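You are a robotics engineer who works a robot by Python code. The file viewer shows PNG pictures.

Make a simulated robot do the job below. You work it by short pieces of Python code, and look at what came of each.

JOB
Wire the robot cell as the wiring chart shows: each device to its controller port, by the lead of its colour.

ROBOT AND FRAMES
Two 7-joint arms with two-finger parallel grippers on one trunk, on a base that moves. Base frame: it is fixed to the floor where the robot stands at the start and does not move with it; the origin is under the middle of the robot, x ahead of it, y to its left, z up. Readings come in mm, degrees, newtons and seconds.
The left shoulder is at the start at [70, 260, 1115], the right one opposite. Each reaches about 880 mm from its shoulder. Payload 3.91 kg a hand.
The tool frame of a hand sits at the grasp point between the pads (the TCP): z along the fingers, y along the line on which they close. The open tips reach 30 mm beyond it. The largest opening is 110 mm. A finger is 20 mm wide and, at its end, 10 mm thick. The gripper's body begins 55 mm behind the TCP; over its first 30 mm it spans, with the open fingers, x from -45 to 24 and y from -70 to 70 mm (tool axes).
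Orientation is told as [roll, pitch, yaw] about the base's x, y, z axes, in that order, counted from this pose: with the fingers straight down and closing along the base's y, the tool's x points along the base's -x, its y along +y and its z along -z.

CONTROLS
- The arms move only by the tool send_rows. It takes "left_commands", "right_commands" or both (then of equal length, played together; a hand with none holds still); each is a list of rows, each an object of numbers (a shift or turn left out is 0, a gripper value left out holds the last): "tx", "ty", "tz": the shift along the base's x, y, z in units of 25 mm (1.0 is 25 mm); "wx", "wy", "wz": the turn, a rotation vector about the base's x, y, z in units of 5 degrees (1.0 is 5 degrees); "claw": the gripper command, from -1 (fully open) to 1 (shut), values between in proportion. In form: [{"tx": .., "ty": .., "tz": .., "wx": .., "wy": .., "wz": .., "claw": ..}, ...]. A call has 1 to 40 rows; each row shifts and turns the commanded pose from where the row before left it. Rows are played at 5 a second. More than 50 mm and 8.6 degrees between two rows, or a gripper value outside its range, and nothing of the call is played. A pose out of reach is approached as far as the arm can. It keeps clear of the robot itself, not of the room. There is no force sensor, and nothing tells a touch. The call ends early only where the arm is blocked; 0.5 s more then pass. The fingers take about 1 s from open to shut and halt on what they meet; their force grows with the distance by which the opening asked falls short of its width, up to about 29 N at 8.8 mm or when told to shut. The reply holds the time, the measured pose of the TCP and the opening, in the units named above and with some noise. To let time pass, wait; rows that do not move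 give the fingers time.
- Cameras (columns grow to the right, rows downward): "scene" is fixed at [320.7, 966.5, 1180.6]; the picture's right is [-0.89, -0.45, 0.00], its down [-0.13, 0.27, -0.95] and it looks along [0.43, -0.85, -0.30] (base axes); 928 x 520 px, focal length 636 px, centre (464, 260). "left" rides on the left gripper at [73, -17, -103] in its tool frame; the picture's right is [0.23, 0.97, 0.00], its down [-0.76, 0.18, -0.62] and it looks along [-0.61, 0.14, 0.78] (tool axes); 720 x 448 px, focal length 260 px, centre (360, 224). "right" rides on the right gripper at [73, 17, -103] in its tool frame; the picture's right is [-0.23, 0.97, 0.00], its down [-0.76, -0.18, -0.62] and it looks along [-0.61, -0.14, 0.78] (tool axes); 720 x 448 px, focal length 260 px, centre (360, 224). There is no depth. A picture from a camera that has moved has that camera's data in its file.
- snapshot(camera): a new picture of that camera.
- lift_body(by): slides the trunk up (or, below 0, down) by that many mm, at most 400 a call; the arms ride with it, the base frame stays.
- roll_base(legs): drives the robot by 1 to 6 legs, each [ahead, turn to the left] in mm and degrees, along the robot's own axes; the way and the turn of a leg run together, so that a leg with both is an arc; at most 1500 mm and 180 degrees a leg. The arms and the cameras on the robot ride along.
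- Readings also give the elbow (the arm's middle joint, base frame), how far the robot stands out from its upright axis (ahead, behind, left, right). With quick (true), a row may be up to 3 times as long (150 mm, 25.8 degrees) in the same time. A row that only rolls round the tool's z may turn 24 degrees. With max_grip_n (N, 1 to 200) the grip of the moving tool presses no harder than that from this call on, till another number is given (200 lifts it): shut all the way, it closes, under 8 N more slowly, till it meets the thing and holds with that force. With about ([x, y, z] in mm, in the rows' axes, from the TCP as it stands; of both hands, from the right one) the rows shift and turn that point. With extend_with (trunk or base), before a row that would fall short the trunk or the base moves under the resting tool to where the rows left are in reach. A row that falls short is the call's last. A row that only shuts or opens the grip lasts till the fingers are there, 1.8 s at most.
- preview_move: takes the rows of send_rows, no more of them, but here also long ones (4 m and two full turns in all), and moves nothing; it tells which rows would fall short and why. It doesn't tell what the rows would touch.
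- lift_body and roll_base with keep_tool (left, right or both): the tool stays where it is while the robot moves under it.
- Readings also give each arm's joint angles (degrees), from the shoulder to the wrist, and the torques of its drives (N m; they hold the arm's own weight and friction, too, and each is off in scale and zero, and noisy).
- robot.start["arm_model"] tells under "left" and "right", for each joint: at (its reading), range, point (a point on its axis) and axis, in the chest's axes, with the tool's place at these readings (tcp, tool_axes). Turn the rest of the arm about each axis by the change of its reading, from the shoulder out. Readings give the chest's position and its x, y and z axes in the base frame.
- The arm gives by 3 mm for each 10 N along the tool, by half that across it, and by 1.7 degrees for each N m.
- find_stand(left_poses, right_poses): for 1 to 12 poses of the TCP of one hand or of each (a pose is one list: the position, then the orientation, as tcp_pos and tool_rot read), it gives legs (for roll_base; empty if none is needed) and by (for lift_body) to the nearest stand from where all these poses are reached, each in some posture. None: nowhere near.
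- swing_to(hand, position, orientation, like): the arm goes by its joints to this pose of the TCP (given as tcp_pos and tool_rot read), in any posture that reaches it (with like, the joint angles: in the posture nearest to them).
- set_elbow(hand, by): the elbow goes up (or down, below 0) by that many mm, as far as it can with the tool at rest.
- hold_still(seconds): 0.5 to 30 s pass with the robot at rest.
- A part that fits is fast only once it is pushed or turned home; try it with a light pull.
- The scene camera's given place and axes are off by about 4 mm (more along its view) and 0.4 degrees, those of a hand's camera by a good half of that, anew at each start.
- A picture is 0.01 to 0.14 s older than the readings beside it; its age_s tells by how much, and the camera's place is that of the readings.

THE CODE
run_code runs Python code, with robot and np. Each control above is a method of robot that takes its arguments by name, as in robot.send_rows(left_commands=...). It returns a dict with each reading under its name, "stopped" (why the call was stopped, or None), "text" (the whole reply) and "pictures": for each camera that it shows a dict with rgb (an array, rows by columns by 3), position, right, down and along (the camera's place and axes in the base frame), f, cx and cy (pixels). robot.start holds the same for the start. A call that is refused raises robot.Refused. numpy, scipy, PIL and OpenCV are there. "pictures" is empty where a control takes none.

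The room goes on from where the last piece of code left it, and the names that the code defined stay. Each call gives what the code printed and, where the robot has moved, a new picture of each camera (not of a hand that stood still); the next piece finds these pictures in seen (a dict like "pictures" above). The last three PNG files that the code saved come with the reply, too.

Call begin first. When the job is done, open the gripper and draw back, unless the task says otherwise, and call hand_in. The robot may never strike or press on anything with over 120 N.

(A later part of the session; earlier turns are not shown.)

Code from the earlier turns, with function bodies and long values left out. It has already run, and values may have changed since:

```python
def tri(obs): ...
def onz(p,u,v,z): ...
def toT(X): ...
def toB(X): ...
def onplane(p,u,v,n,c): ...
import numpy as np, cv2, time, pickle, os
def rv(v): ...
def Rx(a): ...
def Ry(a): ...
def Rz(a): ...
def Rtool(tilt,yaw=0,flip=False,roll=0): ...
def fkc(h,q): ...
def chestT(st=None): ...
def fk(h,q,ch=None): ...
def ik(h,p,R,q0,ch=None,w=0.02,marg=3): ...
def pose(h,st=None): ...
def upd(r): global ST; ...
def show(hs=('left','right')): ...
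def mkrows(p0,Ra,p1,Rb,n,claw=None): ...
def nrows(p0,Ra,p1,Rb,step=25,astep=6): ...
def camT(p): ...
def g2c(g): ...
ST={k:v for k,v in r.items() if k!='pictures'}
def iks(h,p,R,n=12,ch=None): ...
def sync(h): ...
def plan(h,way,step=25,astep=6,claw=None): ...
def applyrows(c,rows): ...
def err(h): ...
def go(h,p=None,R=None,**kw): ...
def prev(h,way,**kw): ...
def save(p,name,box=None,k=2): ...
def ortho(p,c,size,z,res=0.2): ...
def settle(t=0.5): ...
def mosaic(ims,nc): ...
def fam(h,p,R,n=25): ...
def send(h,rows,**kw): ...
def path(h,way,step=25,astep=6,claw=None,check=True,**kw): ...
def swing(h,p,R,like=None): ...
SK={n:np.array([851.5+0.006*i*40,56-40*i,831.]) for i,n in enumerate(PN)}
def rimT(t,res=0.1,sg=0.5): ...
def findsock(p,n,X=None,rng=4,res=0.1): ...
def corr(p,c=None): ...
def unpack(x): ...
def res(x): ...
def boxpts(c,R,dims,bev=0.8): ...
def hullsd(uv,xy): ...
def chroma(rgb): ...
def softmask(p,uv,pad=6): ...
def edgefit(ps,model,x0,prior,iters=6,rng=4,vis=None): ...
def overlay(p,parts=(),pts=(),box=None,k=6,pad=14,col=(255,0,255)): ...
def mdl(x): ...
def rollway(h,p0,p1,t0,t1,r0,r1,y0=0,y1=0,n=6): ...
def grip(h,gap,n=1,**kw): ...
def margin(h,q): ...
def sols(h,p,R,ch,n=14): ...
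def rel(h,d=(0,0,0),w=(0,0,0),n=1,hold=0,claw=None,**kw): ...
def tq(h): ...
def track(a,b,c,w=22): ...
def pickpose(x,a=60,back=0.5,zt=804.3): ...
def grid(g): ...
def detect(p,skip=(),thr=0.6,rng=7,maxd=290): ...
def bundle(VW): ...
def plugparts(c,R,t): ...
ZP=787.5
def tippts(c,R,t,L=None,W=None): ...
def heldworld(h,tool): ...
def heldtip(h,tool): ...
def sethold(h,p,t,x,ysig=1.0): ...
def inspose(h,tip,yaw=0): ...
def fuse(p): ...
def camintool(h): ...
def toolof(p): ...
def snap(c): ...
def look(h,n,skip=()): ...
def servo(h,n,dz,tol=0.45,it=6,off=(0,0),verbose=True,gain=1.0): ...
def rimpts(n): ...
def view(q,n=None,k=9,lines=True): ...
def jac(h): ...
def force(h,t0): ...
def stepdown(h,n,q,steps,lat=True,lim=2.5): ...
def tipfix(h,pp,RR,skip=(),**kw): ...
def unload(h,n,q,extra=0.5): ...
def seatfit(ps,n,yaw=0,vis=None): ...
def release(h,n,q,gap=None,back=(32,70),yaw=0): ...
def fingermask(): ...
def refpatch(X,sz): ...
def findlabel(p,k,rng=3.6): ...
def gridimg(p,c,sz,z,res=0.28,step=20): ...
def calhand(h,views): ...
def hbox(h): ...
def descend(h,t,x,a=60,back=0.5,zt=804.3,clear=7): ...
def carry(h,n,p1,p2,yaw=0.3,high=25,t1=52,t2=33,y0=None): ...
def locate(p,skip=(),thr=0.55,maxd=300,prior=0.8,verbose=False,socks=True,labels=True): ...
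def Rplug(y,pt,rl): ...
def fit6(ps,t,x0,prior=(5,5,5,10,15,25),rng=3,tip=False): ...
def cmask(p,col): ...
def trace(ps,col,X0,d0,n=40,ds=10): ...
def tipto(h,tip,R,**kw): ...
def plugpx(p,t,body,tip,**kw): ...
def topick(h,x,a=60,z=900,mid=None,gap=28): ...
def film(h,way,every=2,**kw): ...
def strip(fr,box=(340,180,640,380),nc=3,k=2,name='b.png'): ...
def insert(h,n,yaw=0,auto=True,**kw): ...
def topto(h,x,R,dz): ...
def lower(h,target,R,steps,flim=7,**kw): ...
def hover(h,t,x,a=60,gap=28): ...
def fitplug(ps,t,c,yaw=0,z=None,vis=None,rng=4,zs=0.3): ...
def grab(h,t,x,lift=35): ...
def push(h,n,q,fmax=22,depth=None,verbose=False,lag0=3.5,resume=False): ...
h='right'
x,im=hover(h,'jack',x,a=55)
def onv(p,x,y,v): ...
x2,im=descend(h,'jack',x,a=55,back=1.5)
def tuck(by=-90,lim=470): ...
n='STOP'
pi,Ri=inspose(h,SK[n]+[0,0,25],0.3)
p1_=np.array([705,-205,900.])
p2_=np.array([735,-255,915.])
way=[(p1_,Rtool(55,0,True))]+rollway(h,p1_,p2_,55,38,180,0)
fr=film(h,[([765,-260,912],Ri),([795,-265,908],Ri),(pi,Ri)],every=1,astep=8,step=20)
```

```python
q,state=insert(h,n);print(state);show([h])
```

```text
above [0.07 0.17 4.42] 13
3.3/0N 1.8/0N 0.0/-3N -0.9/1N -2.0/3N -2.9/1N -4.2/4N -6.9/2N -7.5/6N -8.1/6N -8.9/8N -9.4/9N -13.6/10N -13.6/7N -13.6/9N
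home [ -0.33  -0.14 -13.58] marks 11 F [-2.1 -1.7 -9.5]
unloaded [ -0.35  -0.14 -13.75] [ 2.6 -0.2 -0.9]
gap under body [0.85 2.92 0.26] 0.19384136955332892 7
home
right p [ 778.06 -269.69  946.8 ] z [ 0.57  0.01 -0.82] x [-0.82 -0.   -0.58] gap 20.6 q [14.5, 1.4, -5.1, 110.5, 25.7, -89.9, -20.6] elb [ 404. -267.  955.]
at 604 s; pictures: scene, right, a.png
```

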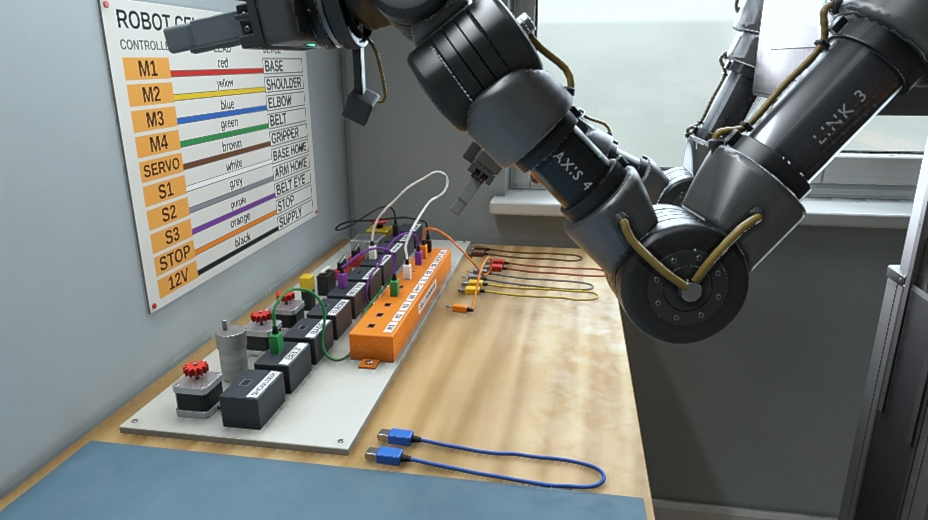

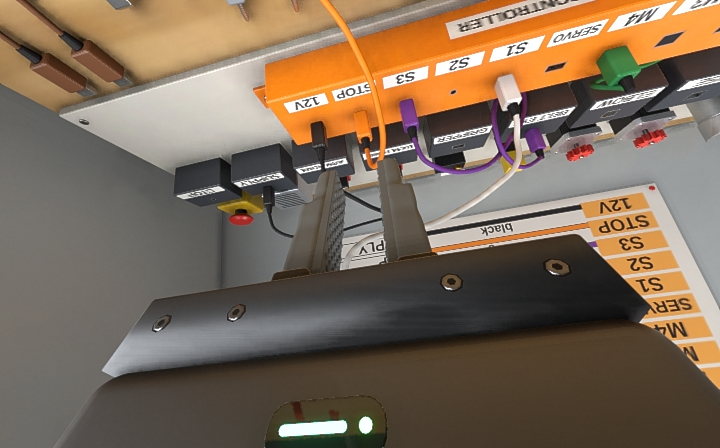

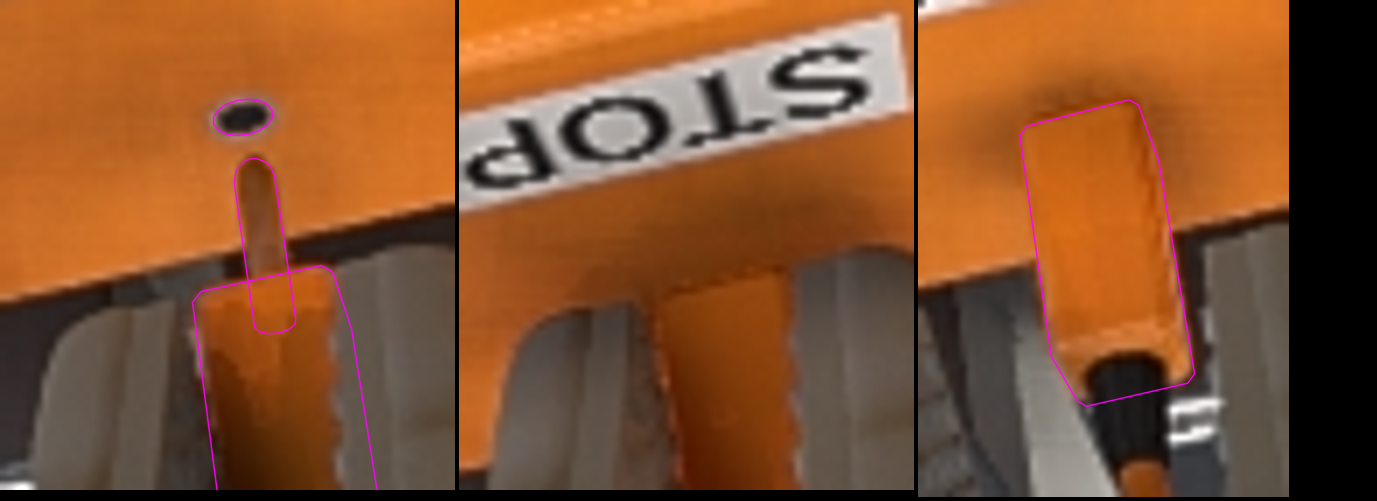

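```python
s=snap('scene');c=onz(s,459,310,ZP);print(c)
x=np.array([c[0],c[1],787.5,0.])
pp,RR=pickpose(x,55,1.5)
m_=np.array([745,-215,965.]);e_=np.array([pp[0],pp[1],915.])
way=[(m_,Rtool(45,0))]+rollway(h,m_,e_,45,53,0,180,0,0)
print(prev(h,way))
fr=film(h,way,every=2,astep=8,step=30,claw=g2c(30));show([h]);print(ST['stands out'])
p1=locate(snap('right'));save(p1['rgb'],'a.png',k=2)
```

```text
[ 765.68 -133.8   787.5 ]
every row is in reach
right p [ 744.03 -133.65  915.8 ] z [ 0.8 -0.  -0.6] x [0.6 0.  0.8] gap 29.9 q [65.1, 28.0, -107.1, 111.2, -22.8, -80.7, -52.5] elb [ 590. -410. 1160.]
[726.0, 284.0, 371.0, 482.0]
at 611 s; pictures: scene, right, a.png
```

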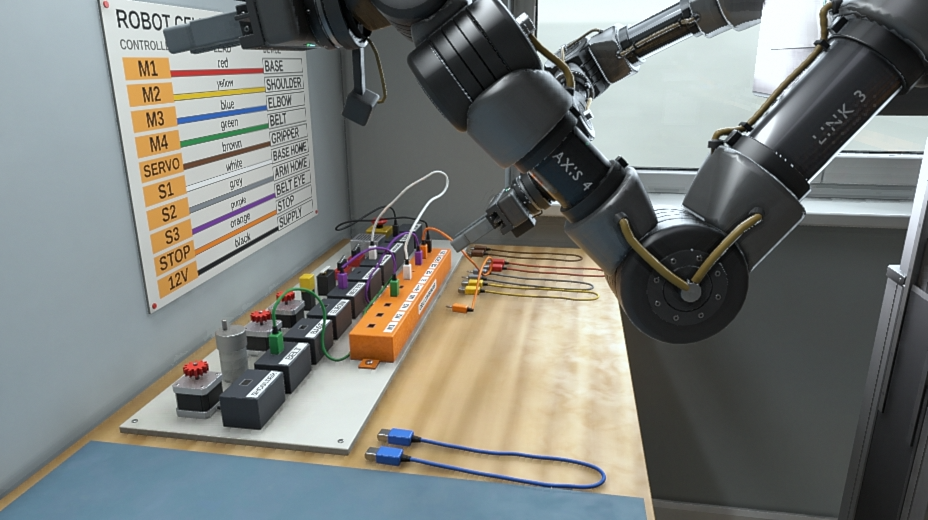

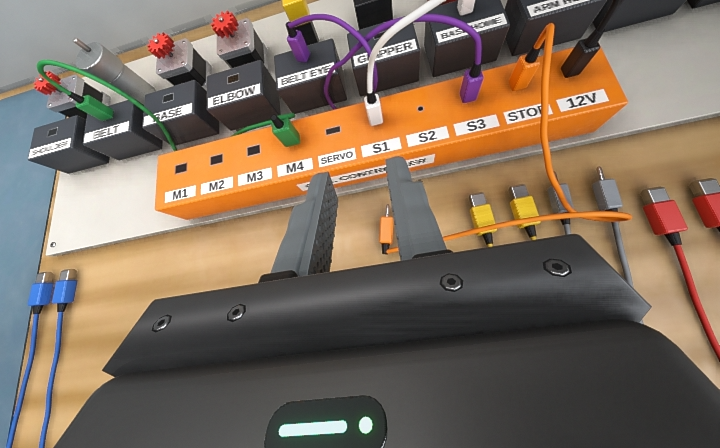

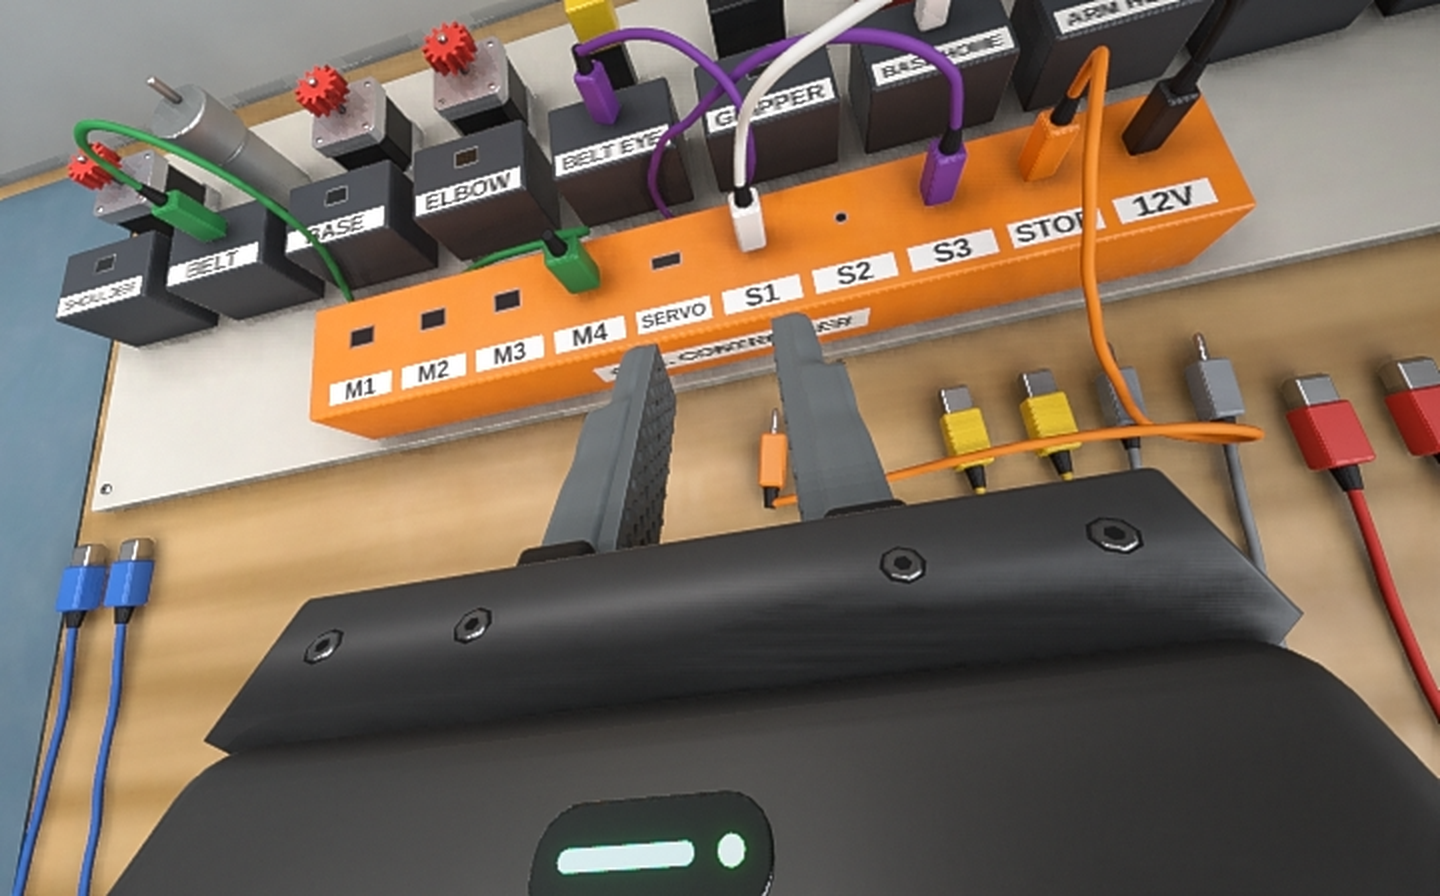

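```python
x,e,m=plugpx(p1,'jack',(386,231),(387,205));print(x,e)
x,im0=hover(h,'jack',x,a=55);print(x)
x2,im=descend(h,'jack',x,a=55,back=1.5);print(x2);show([h])
save(mosaic([im0,im],2),'a.png',k=1)
```

```text
[ 762.12 -137.35  787.5   -12.74] 0.13307829861180331
plug [ 762.01 -137.03  787.5   -12.23] 0.11 51 marks 17
[ 762.01 -137.03  787.5   -12.23]
off [-0.5  -0.49 -0.3 ] F [-1.6 -1.8  0.8]
plug [ 762.06 -136.71  787.5   -13.78] 0.29
[ 762.06 -136.71  787.5   -13.78]
right p [ 741.59 -133.75  805.8 ] z [ 0.8  -0.17 -0.57] x [ 0.56 -0.12  0.82] gap 18.9 q [60.1, 15.8, -121.3, 90.2, -12.9, -82.4, -39.9] elb [ 591. -335. 1112.]
at 616 s; pictures: scene, right, a.png
```

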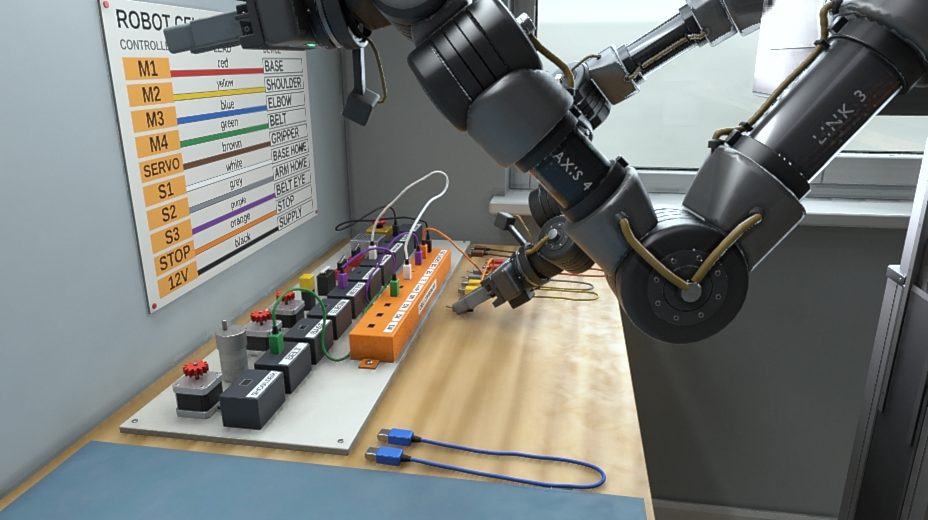

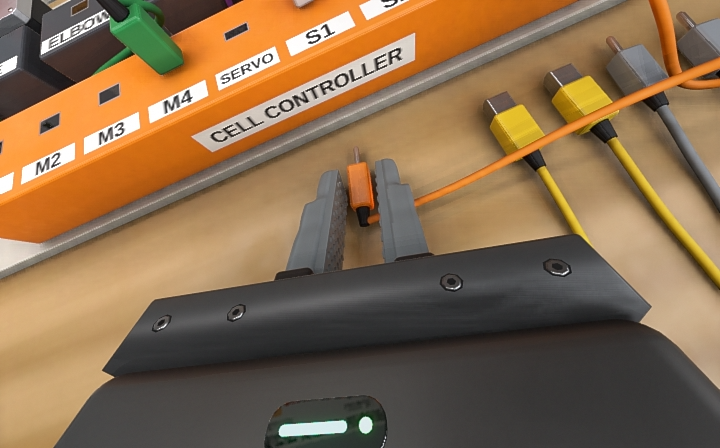

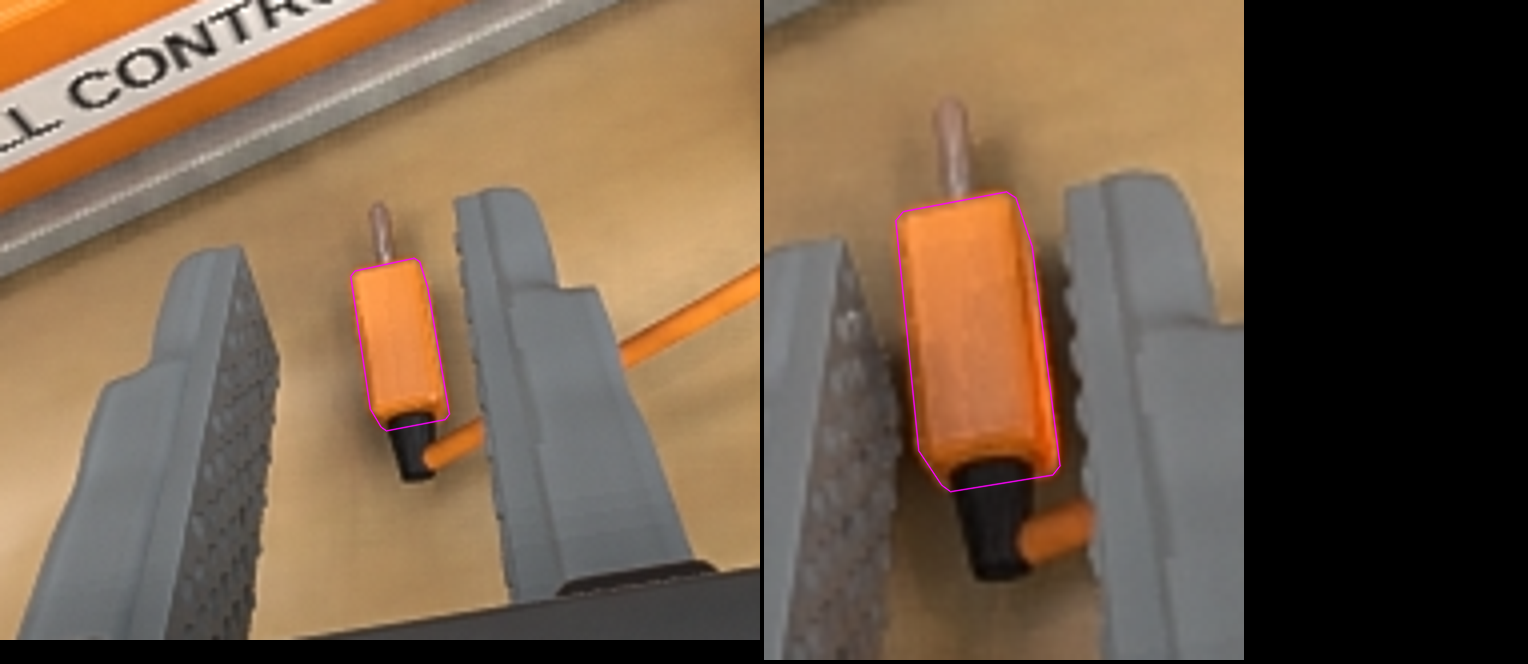

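```python
ims=grab(h,'jack',x2)
n='DSTOP'
path(h,[([725,-150,885],Rtool(55,-8,True))]);show([h]);print(ST['stands out'])
tuck(-130,380)
p1_=np.array([720,-230,915.]);p2_=np.array([760,-340,940.])
way=[(p1_,Rtool(55,0,True))]+rollway(h,p1_,p2_,55,38,180,0,0,-8)
pi,Ri=inspose(h,SK[n]+[0,0,25],-15);print(pi,SK[n])
print(prev(h,way+[([830,-430,945],Ri),(pi,Ri)]))
fr=film(h,way,every=1,astep=8,step=20);show([h]);print(ST['stands out'])
strip(fr,box=(340,160,620,360),nc=4,k=1.6)
```

```text
gap 10.9 hold (array([ 0.21, -0.16]), 0.47708685099687675, 36) [-3.58 -0.36 27.44] marks 13
gap 10.9
right p [ 727.67 -150.44  883.1 ] z [ 0.81 -0.12 -0.57] x [ 0.56 -0.08  0.82] gap 10.9 q [63.9, 25.2, -114.2, 108.3, -18.6, -87.9, -44.7] elb [ 589. -395. 1144.]
[726.0, 284.0, 371.0, 469.0]
tucked 418.0
[ 930.05 -480.99  902.39] [ 947.9  -486.15  830.39]
every row is in reach
right p [ 718.95 -229.5   916.4 ] z [ 0.82  0.01 -0.58] x [0.58 0.   0.82] gap 10.9 q [73.0, 34.1, -143.2, 117.4, 58.6, -73.5, -104.7] elb [ 581. -455. 1192.]
Traceback (most recent call last):
  File "code131", line 10, in <module>
    fr=film(h,way,every=1,astep=8,step=20);show([h]);print(ST['stands out'])
  File "code89", line 9, in film
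    if h=='right' and ST['stands out'][3]>535: show([h]);raise RuntimeError('elbow near wall')
                                                         ^^^^^^^^^^^^^^^^^^^^^^^^^^^^^^^^^^^^^
RuntimeError: elbow near wall
at 625 s; pictures: scene, right
```

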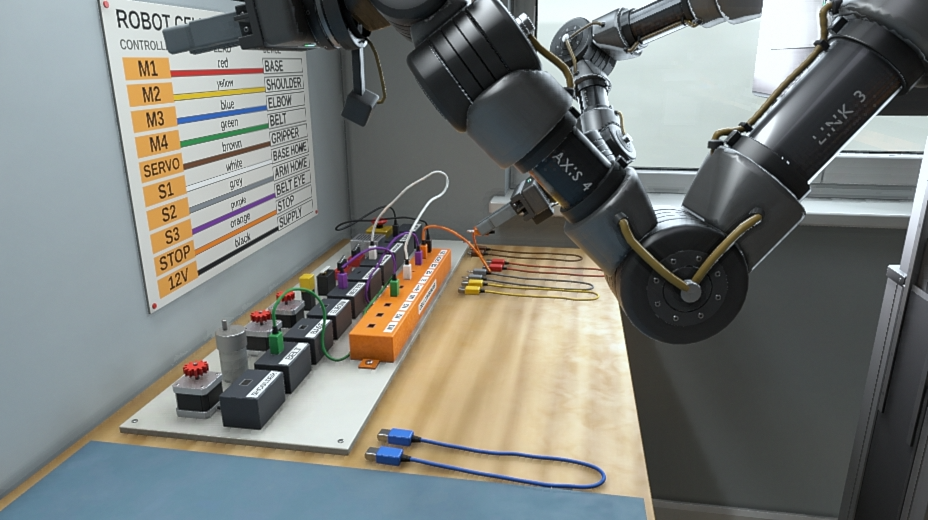

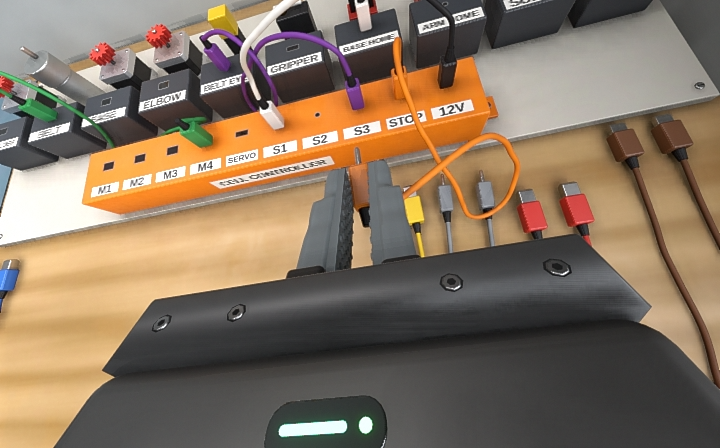

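```python
print(ST['stands out'])
path(h,[([725,-160,915],Rtool(55,0,True))]);show([h]);print(ST['stands out'])
p1_=np.array([725,-160,915.]);p2_=np.array([740,-240,930.])
way=rollway(h,p1_,p2_,55,38,180,0,0,0,n=12)
print(prev(h,way))
fr=[]
for i,w in enumerate(way):
    path(h,[w],astep=8,step=20);print(i,ST['stands out'][3],end='; ')
    if i%2: fr.append(snap('scene'))
    if ST['stands out'][3]>525: print('stop');break
show([h])
save(mosaic([overlay(f,box=(340,160,620,360),k=2) for f in fr],3),'b.png',k=1)
```

```text
[726.0, 284.0, 371.0, 537.0]
right p [ 723.4  -160.12  914.7 ] z [ 0.82 -0.   -0.57] x [ 0.57 -0.    0.82] gap 10.9 q [70.1, 23.8, -139.0, 113.4, 63.1, -82.0, -108.6] elb [ 603. -393. 1169.]
[726.0, 284.0, 371.0, 472.0]
every row is in reach
0 504.0; 1 523.0; 2 522.0; 3 526.0; stop
right p [ 729.88 -186.73  920.1 ] z [ 0.76  0.   -0.65] x [ 0.33 -0.87  0.38] gap 10.9 q [31.4, 35.4, -75.8, 116.6, 39.1, -75.1, -79.8] elb [ 454. -454. 1037.]
at 630 s; pictures: scene, right, b.png
```

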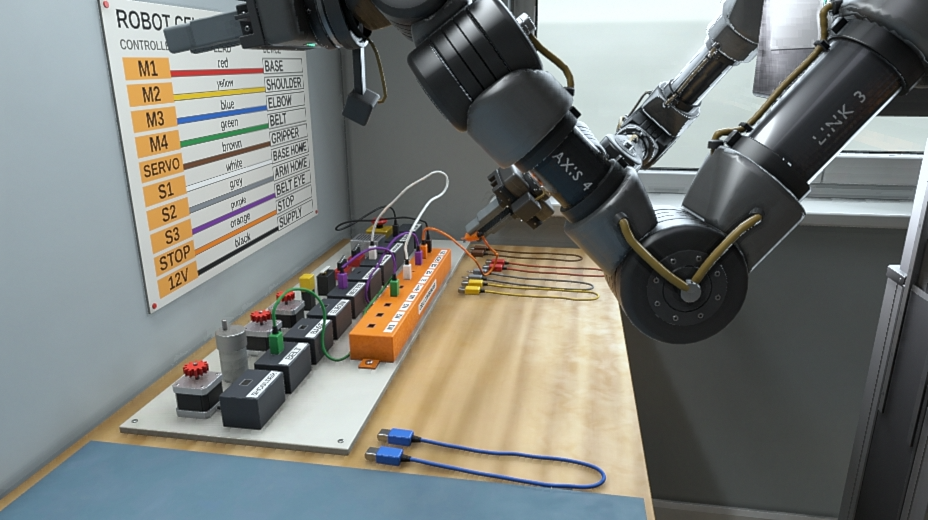

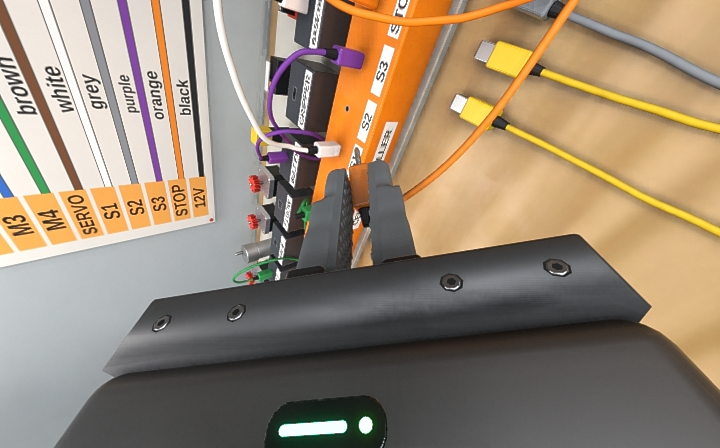

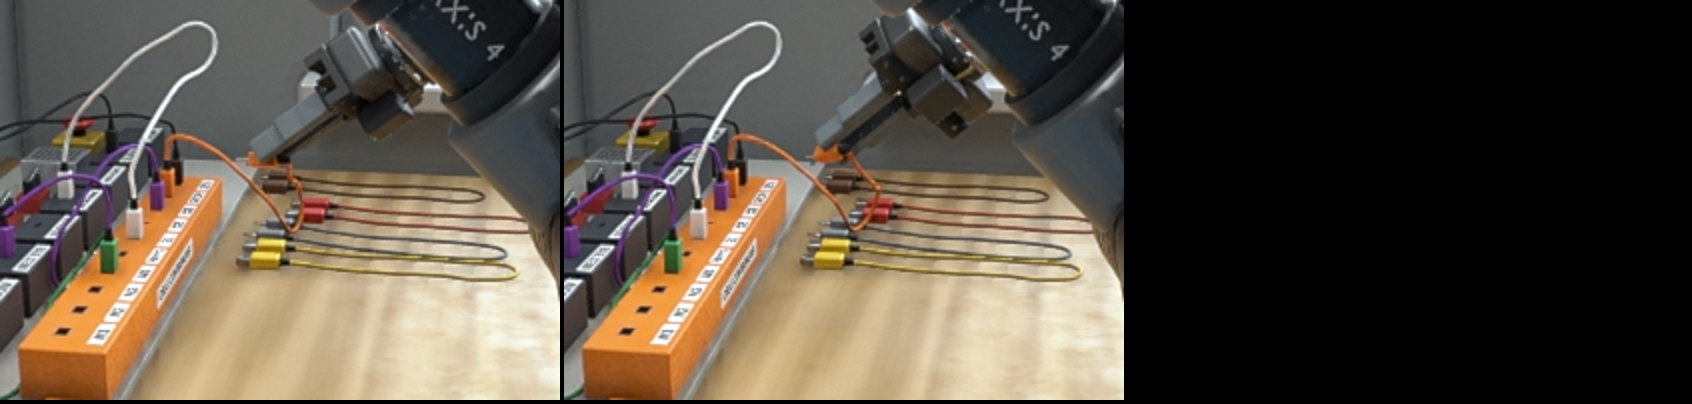

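```python
fr=[]
for i,w in enumerate(way[4:]):
    path(h,[w],astep=8,step=20);print(i,ST['stands out'][3],end='; ')
    if i%2: fr.append(snap('scene'))
    if ST['stands out'][3]>535: print('stop');break
show([h])
save(mosaic([overlay(f,box=(340,160,620,360),k=1.6) for f in fr],4),'b.png',k=1)
```

```text
0 516.0; 1 495.0; 2 452.0; 3 410.0; 4 389.0; 5 365.0; 6 361.0; 7 364.0; right p [ 739.38 -241.41  928.9 ] z [ 0.62  0.   -0.79] x [-0.79  0.   -0.62] gap 10.9 q [10.2, 7.7, -22.2, 115.6, 51.0, -85.1, -27.4] elb [ 372. -301.  946.]
Traceback (most recent call last):
  File "code133", line 8, in <module>
    save(mosaic([overlay(f,box=(340,160,620,360),k=1.6) for f in fr],4),'b.png',k=1)
                 ~~~~~~~^^^^^^^^^^^^^^^^^^^^^^^^^^^^^^^
TypeError: 'float' object cannot be interpreted as an integer
at 641 s; pictures: scene, right
```

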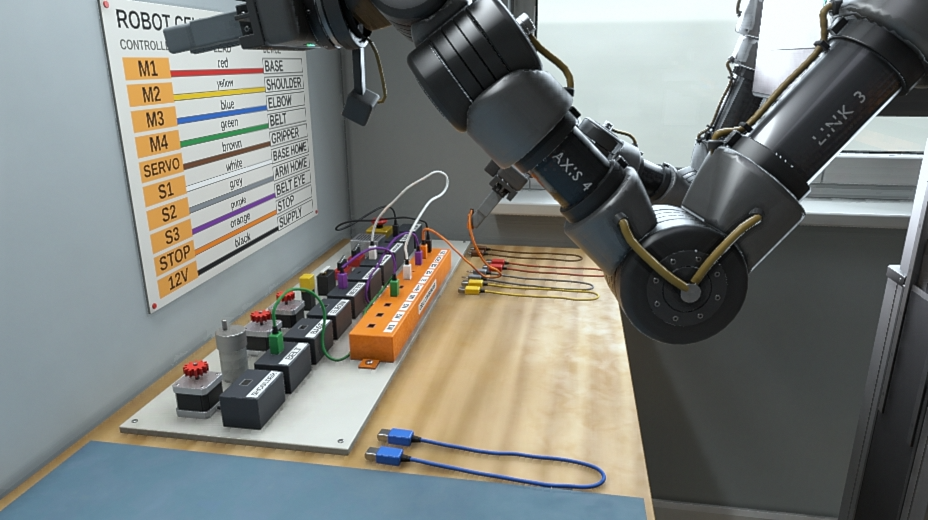

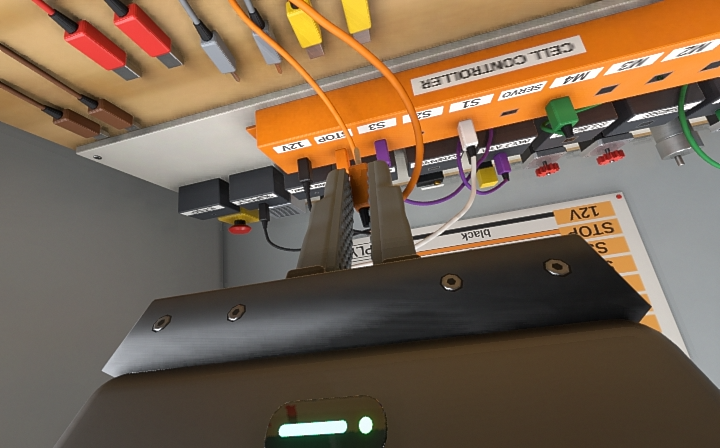

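```python
way=[([750,-310,955],Rtool(40,-5)),([775,-385,960],Rtool(38,-10)),([840,-440,950],Ri),([895,-468,935],Ri)]
print(prev(h,way+[(pi,Ri)]))
fr=film(h,way,every=1,astep=8,step=20);show([h]);print(ST['stands out'])
strip(fr,box=(320,160,600,360),nc=2,k=3)
p1=locate(snap('right'),verbose=True);save(p1['rgb'],'a.png',k=2)
```

```text
every row is in reach
right p [ 895.78 -468.3   935.9 ] z [ 0.55 -0.15 -0.82] x [-0.79  0.21 -0.57] gap 10.9 q [40.1, 0.1, 28.0, 71.8, 32.5, -70.2, -46.9] elb [ 542. -274. 1042.]
[726.0, 284.0, 371.0, 520.0]
5 marks [ 0.77 -0.79 -0.43 -0.01 -0.    0.01] res 0.054826056074134044
at 648 s; pictures: scene, right, b.png, a.png
```

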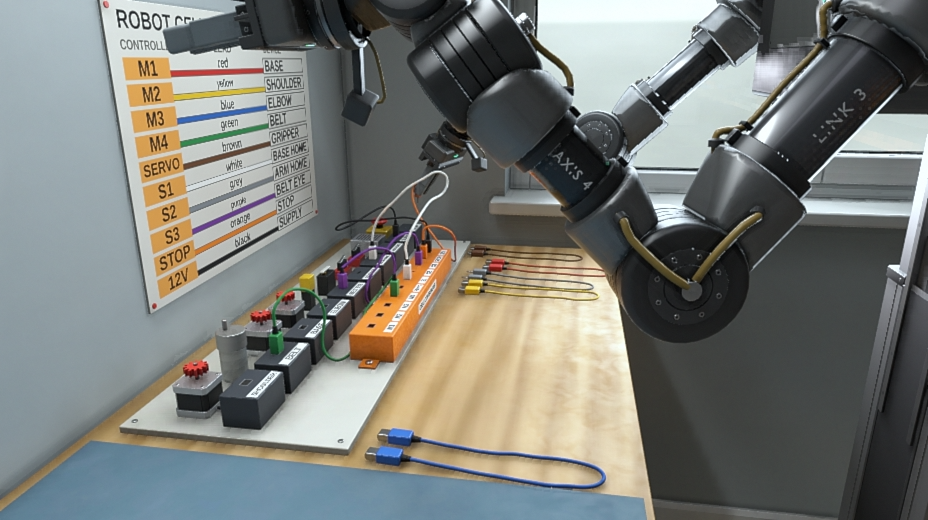

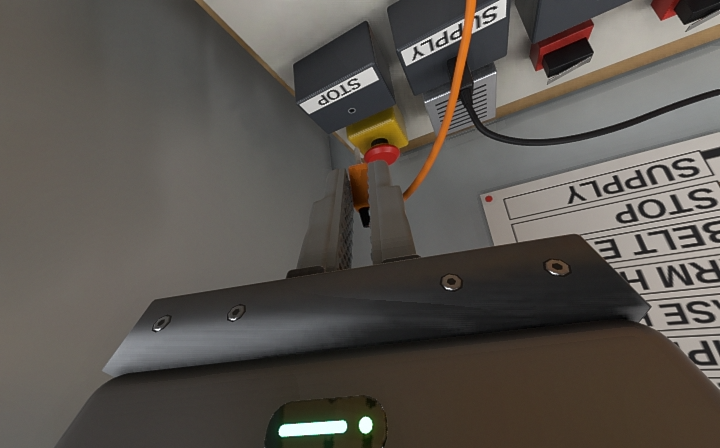

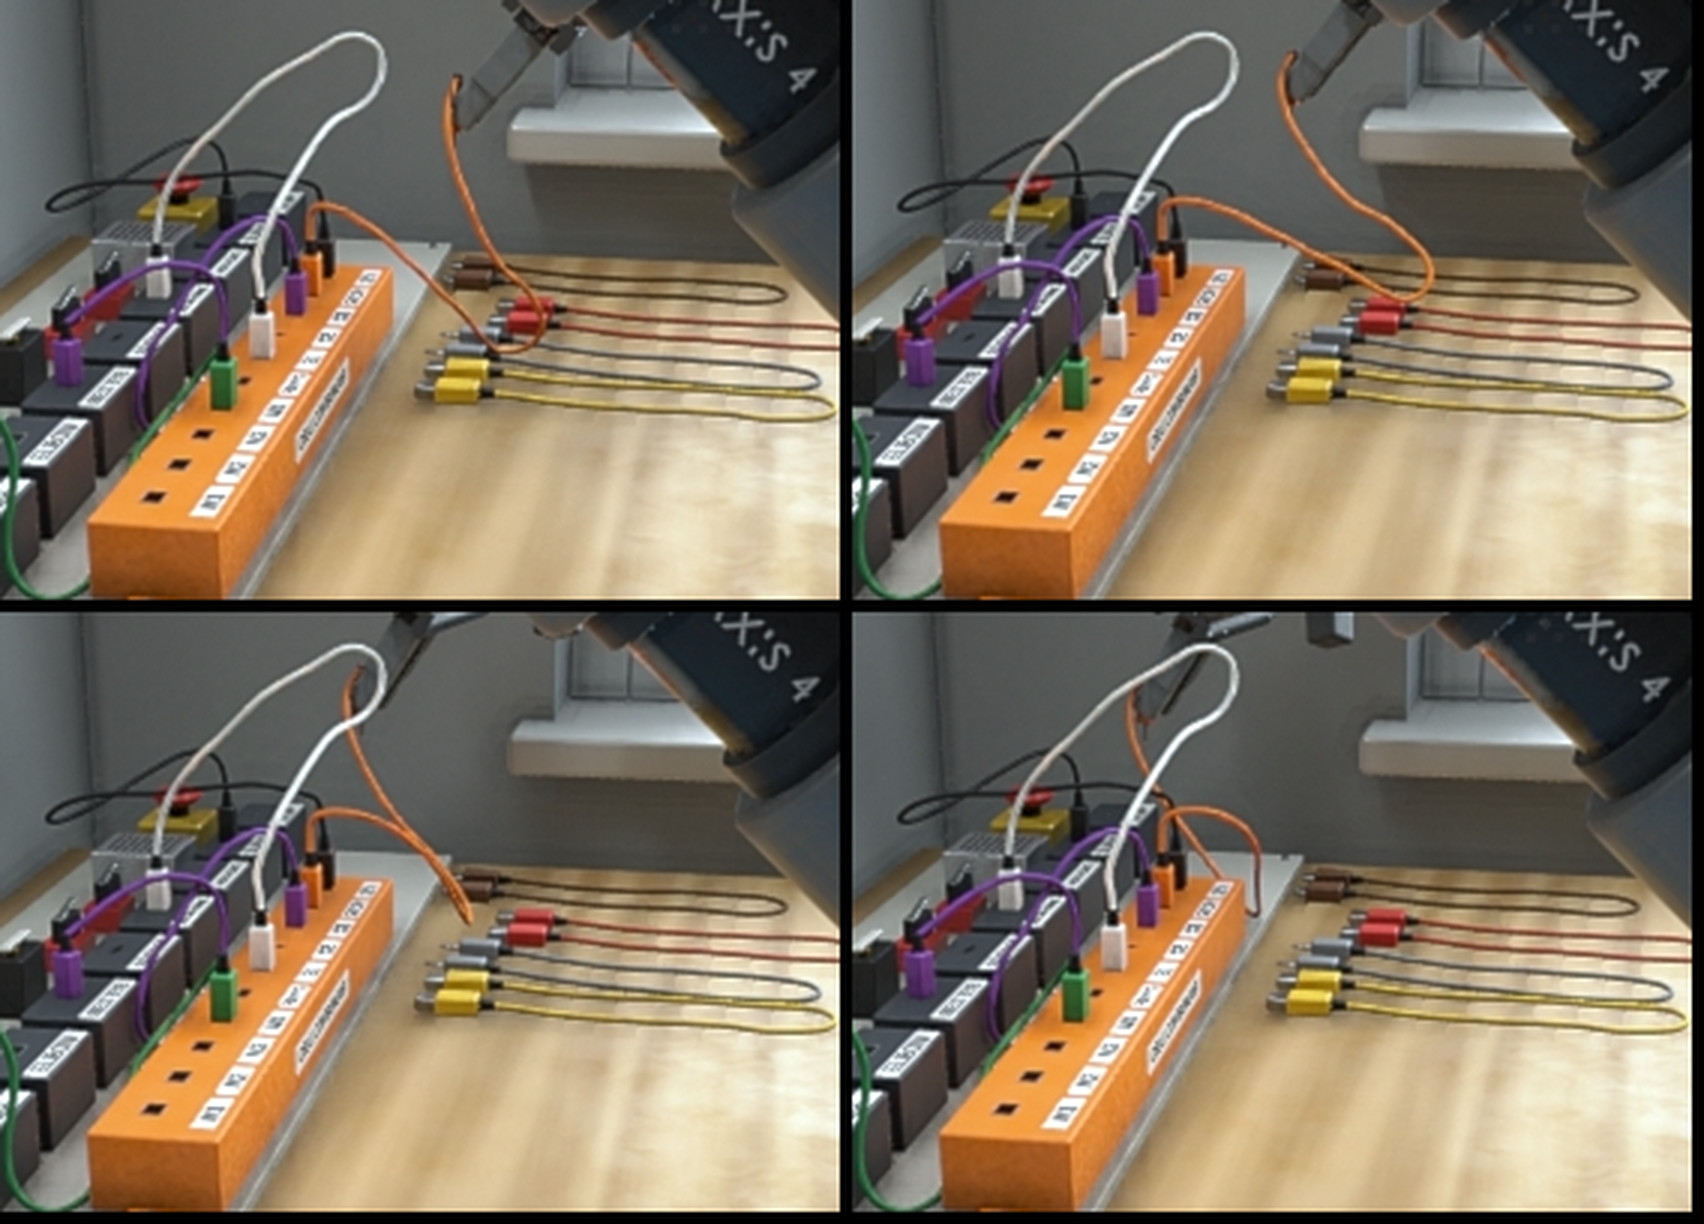

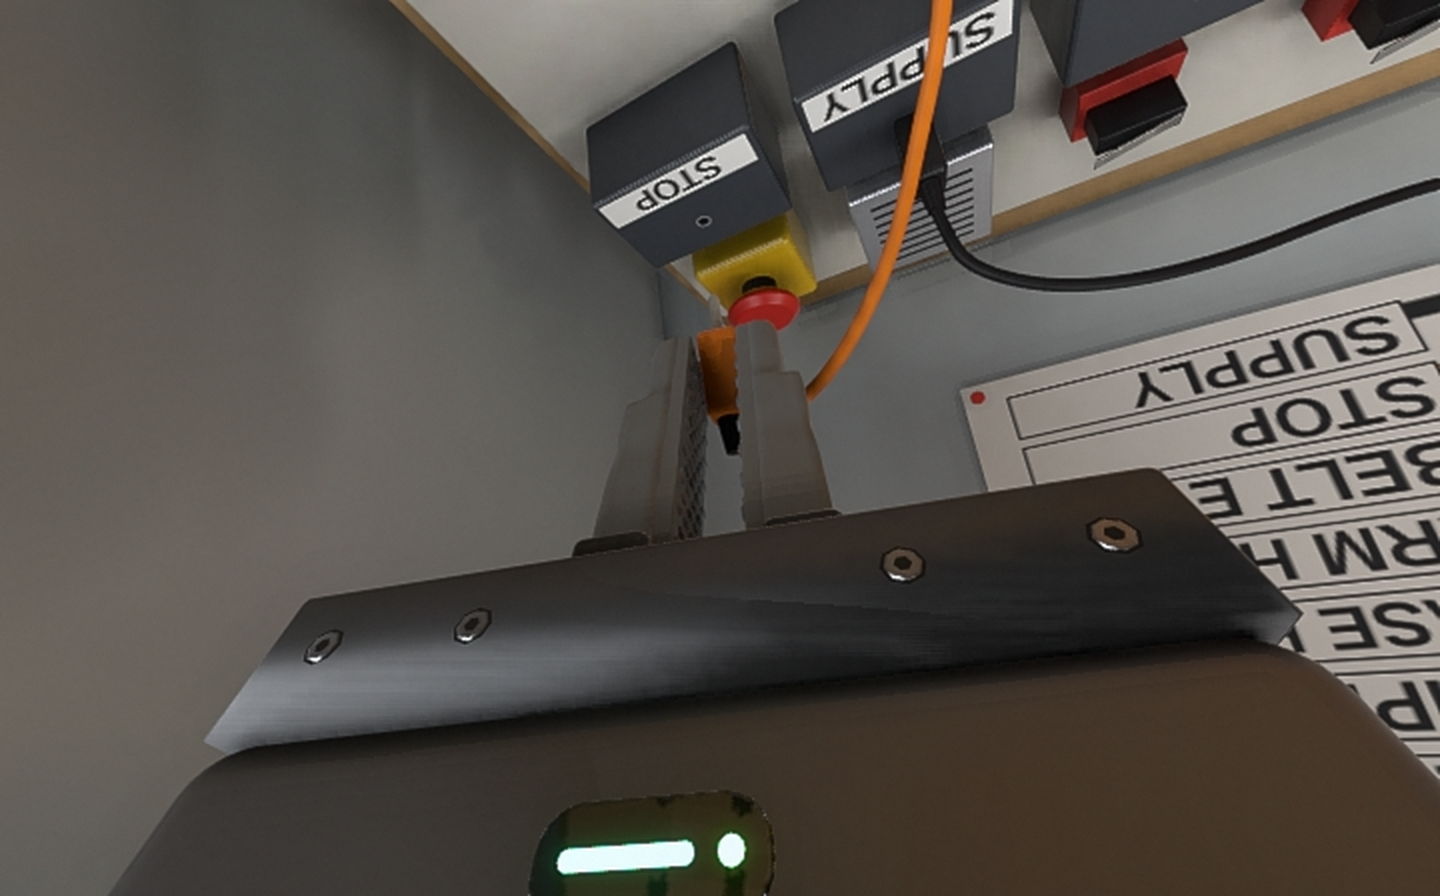

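```python
print(onz(p1,196,0,781.5),onz(p1,292,93,781.5))
path(h,[(pi,Ri)],step=12);show([h]);print(ST['stands out'])
q=look(h,n);print(q['e'],len(q['ob']))
save(view(q,n,7),'a.png',k=1)
```

```text
[ 857.28 -544.33  781.5 ] [ 948.27 -543.64  781.5 ]
right p [ 927.83 -480.48  901.7 ] z [ 0.55 -0.14 -0.82] x [-0.79  0.22 -0.57] gap 10.9 q [45.7, 1.8, 34.7, 55.5, 24.2, -59.2, -43.5] elb [ 562. -289. 1069.]
[749.0, 284.0, 371.0, 533.0]
[-0.72  0.95 24.02] 5
at 649 s; pictures: scene, right, a.png
```

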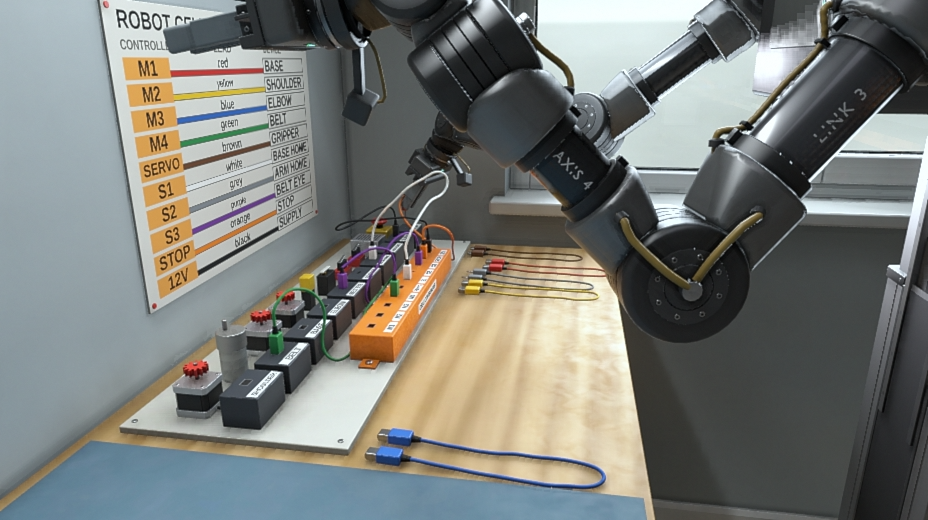

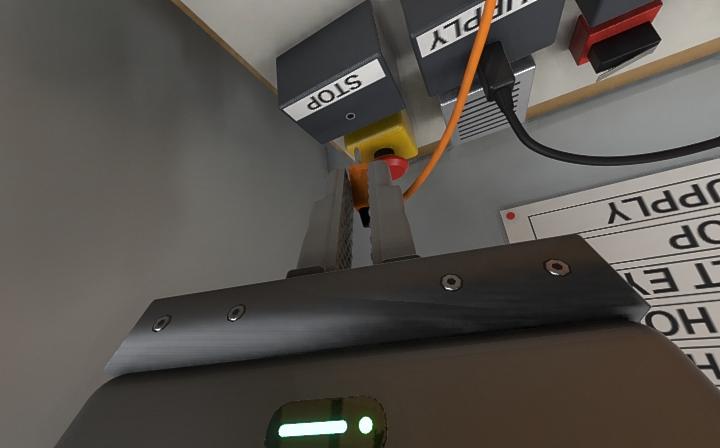

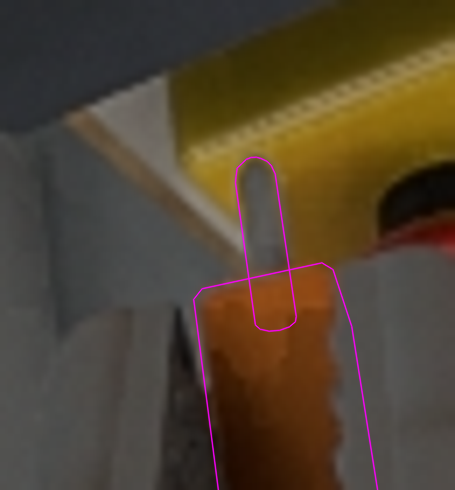

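```python
q,state=insert(h,n,yaw=-15);print(state);show([h]);print(ST['stands out'])
```

```text
above [0.82 0.29 3.56] 4
2.9/1N 1.7/3N -0.7/1N -1.7/2N -2.7/5N -3.8/4N -6.7/5N -7.3/8N -8.0/6N -8.6/8N -9.2/9N -9.7/11N -13.5/10N -13.7/10N
home [ -0.58   0.11 -13.68] marks 4 F [  0.3  -1.5 -10.2]
unloaded [ -0.62   0.14 -13.75] [ 4.6 -2.2 -5. ]
gap under body [  0.24 -12.32   0.28] 0.11198357225841919 6
home
right p [ 871.43 -466.59  946.6 ] z [ 0.55 -0.14 -0.82] x [-0.79  0.22 -0.57] gap 21.1 q [36.9, 0.6, 25.2, 79.2, 36.2, -75.9, -48.2] elb [ 529. -275. 1028.]
[726.0, 284.0, 371.0, 519.0]
at 664 s; pictures: scene, right, a.png
```

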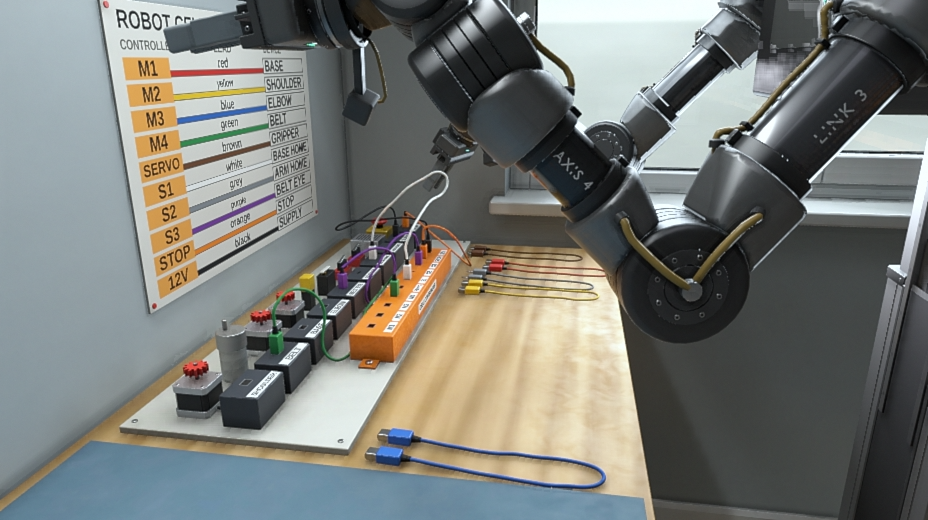

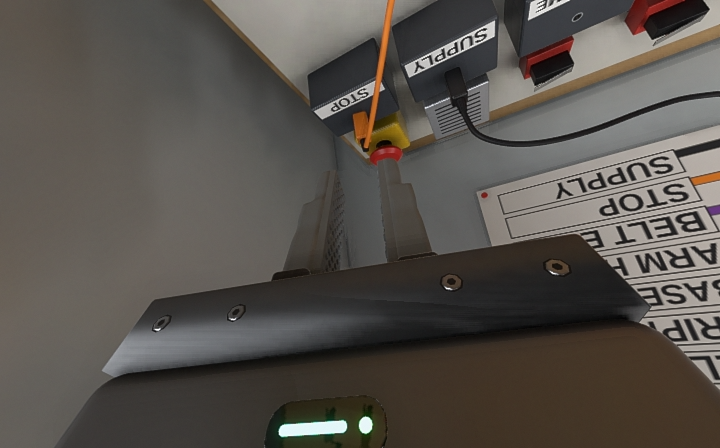

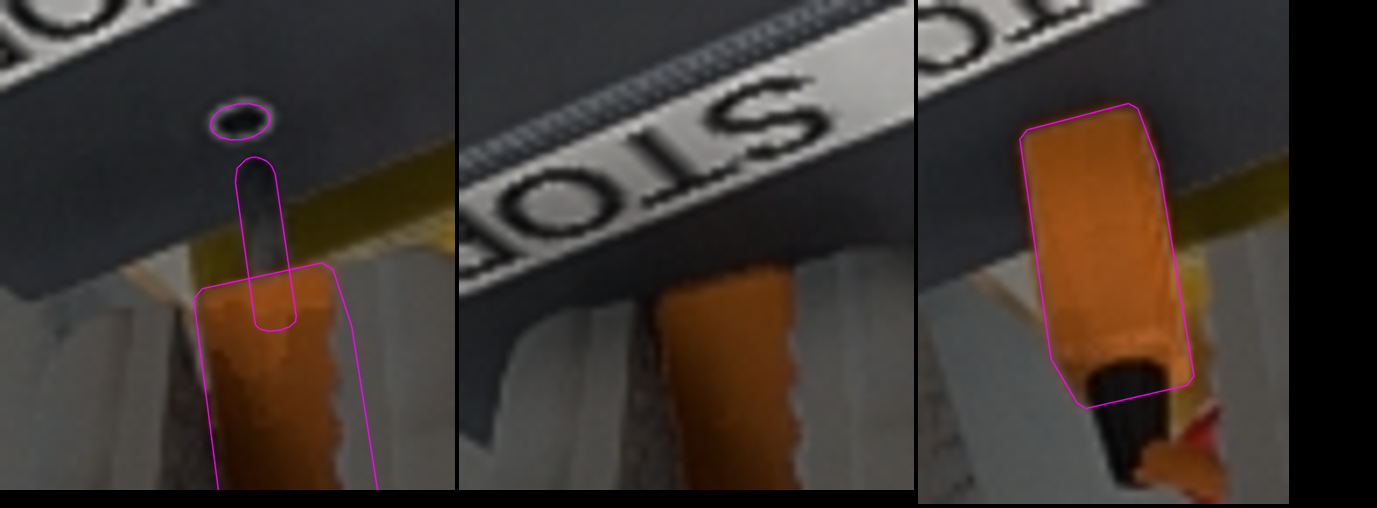

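```python
def Rtd(yaw,t=8): return Ry(-t)@Rtool(0,yaw)
R=Rtd(0)
x=np.array([755,-226,787.5,0.])
way=[([790,-430,975],Rtool(38,-10)),([735,-350,965],Rtool(35,0)),([730,-260,920],Rtool(25,0)),(topto(h,x,R,50),R)]
print(prev(h,way))
fr=film(h,way,every=1,astep=8,step=25,claw=g2c(26));show([h]);print(ST['stands out'])
p1=locate(snap('right'),verbose=True)
x,e,n_,m=fitplug([p1],'sq',x[:2],0);print(x,e)
save(overlay(p1,m,box=(180,40,560,300),k=4),'a.png',k=1)
```

```text
every row is in reach
right p [ 750.45 -226.89  866.5 ] z [ 0.14  0.01 -0.99] x [-0.99 -0.   -0.14] gap 26.0 q [18.9, -4.5, 4.2, 93.4, -18.0, -104.9, 14.3] elb [ 430. -229.  966.]
[726.0, 284.0, 371.0, 323.0]
7 marks [ 0.51 -0.07 -0.91 -0.08  0.    0.  ] res 0.017472782003451925
[ 755.79 -225.29  787.5     0.11] 0.21049353832738588
at 670 s; pictures: scene, right, a.png
```

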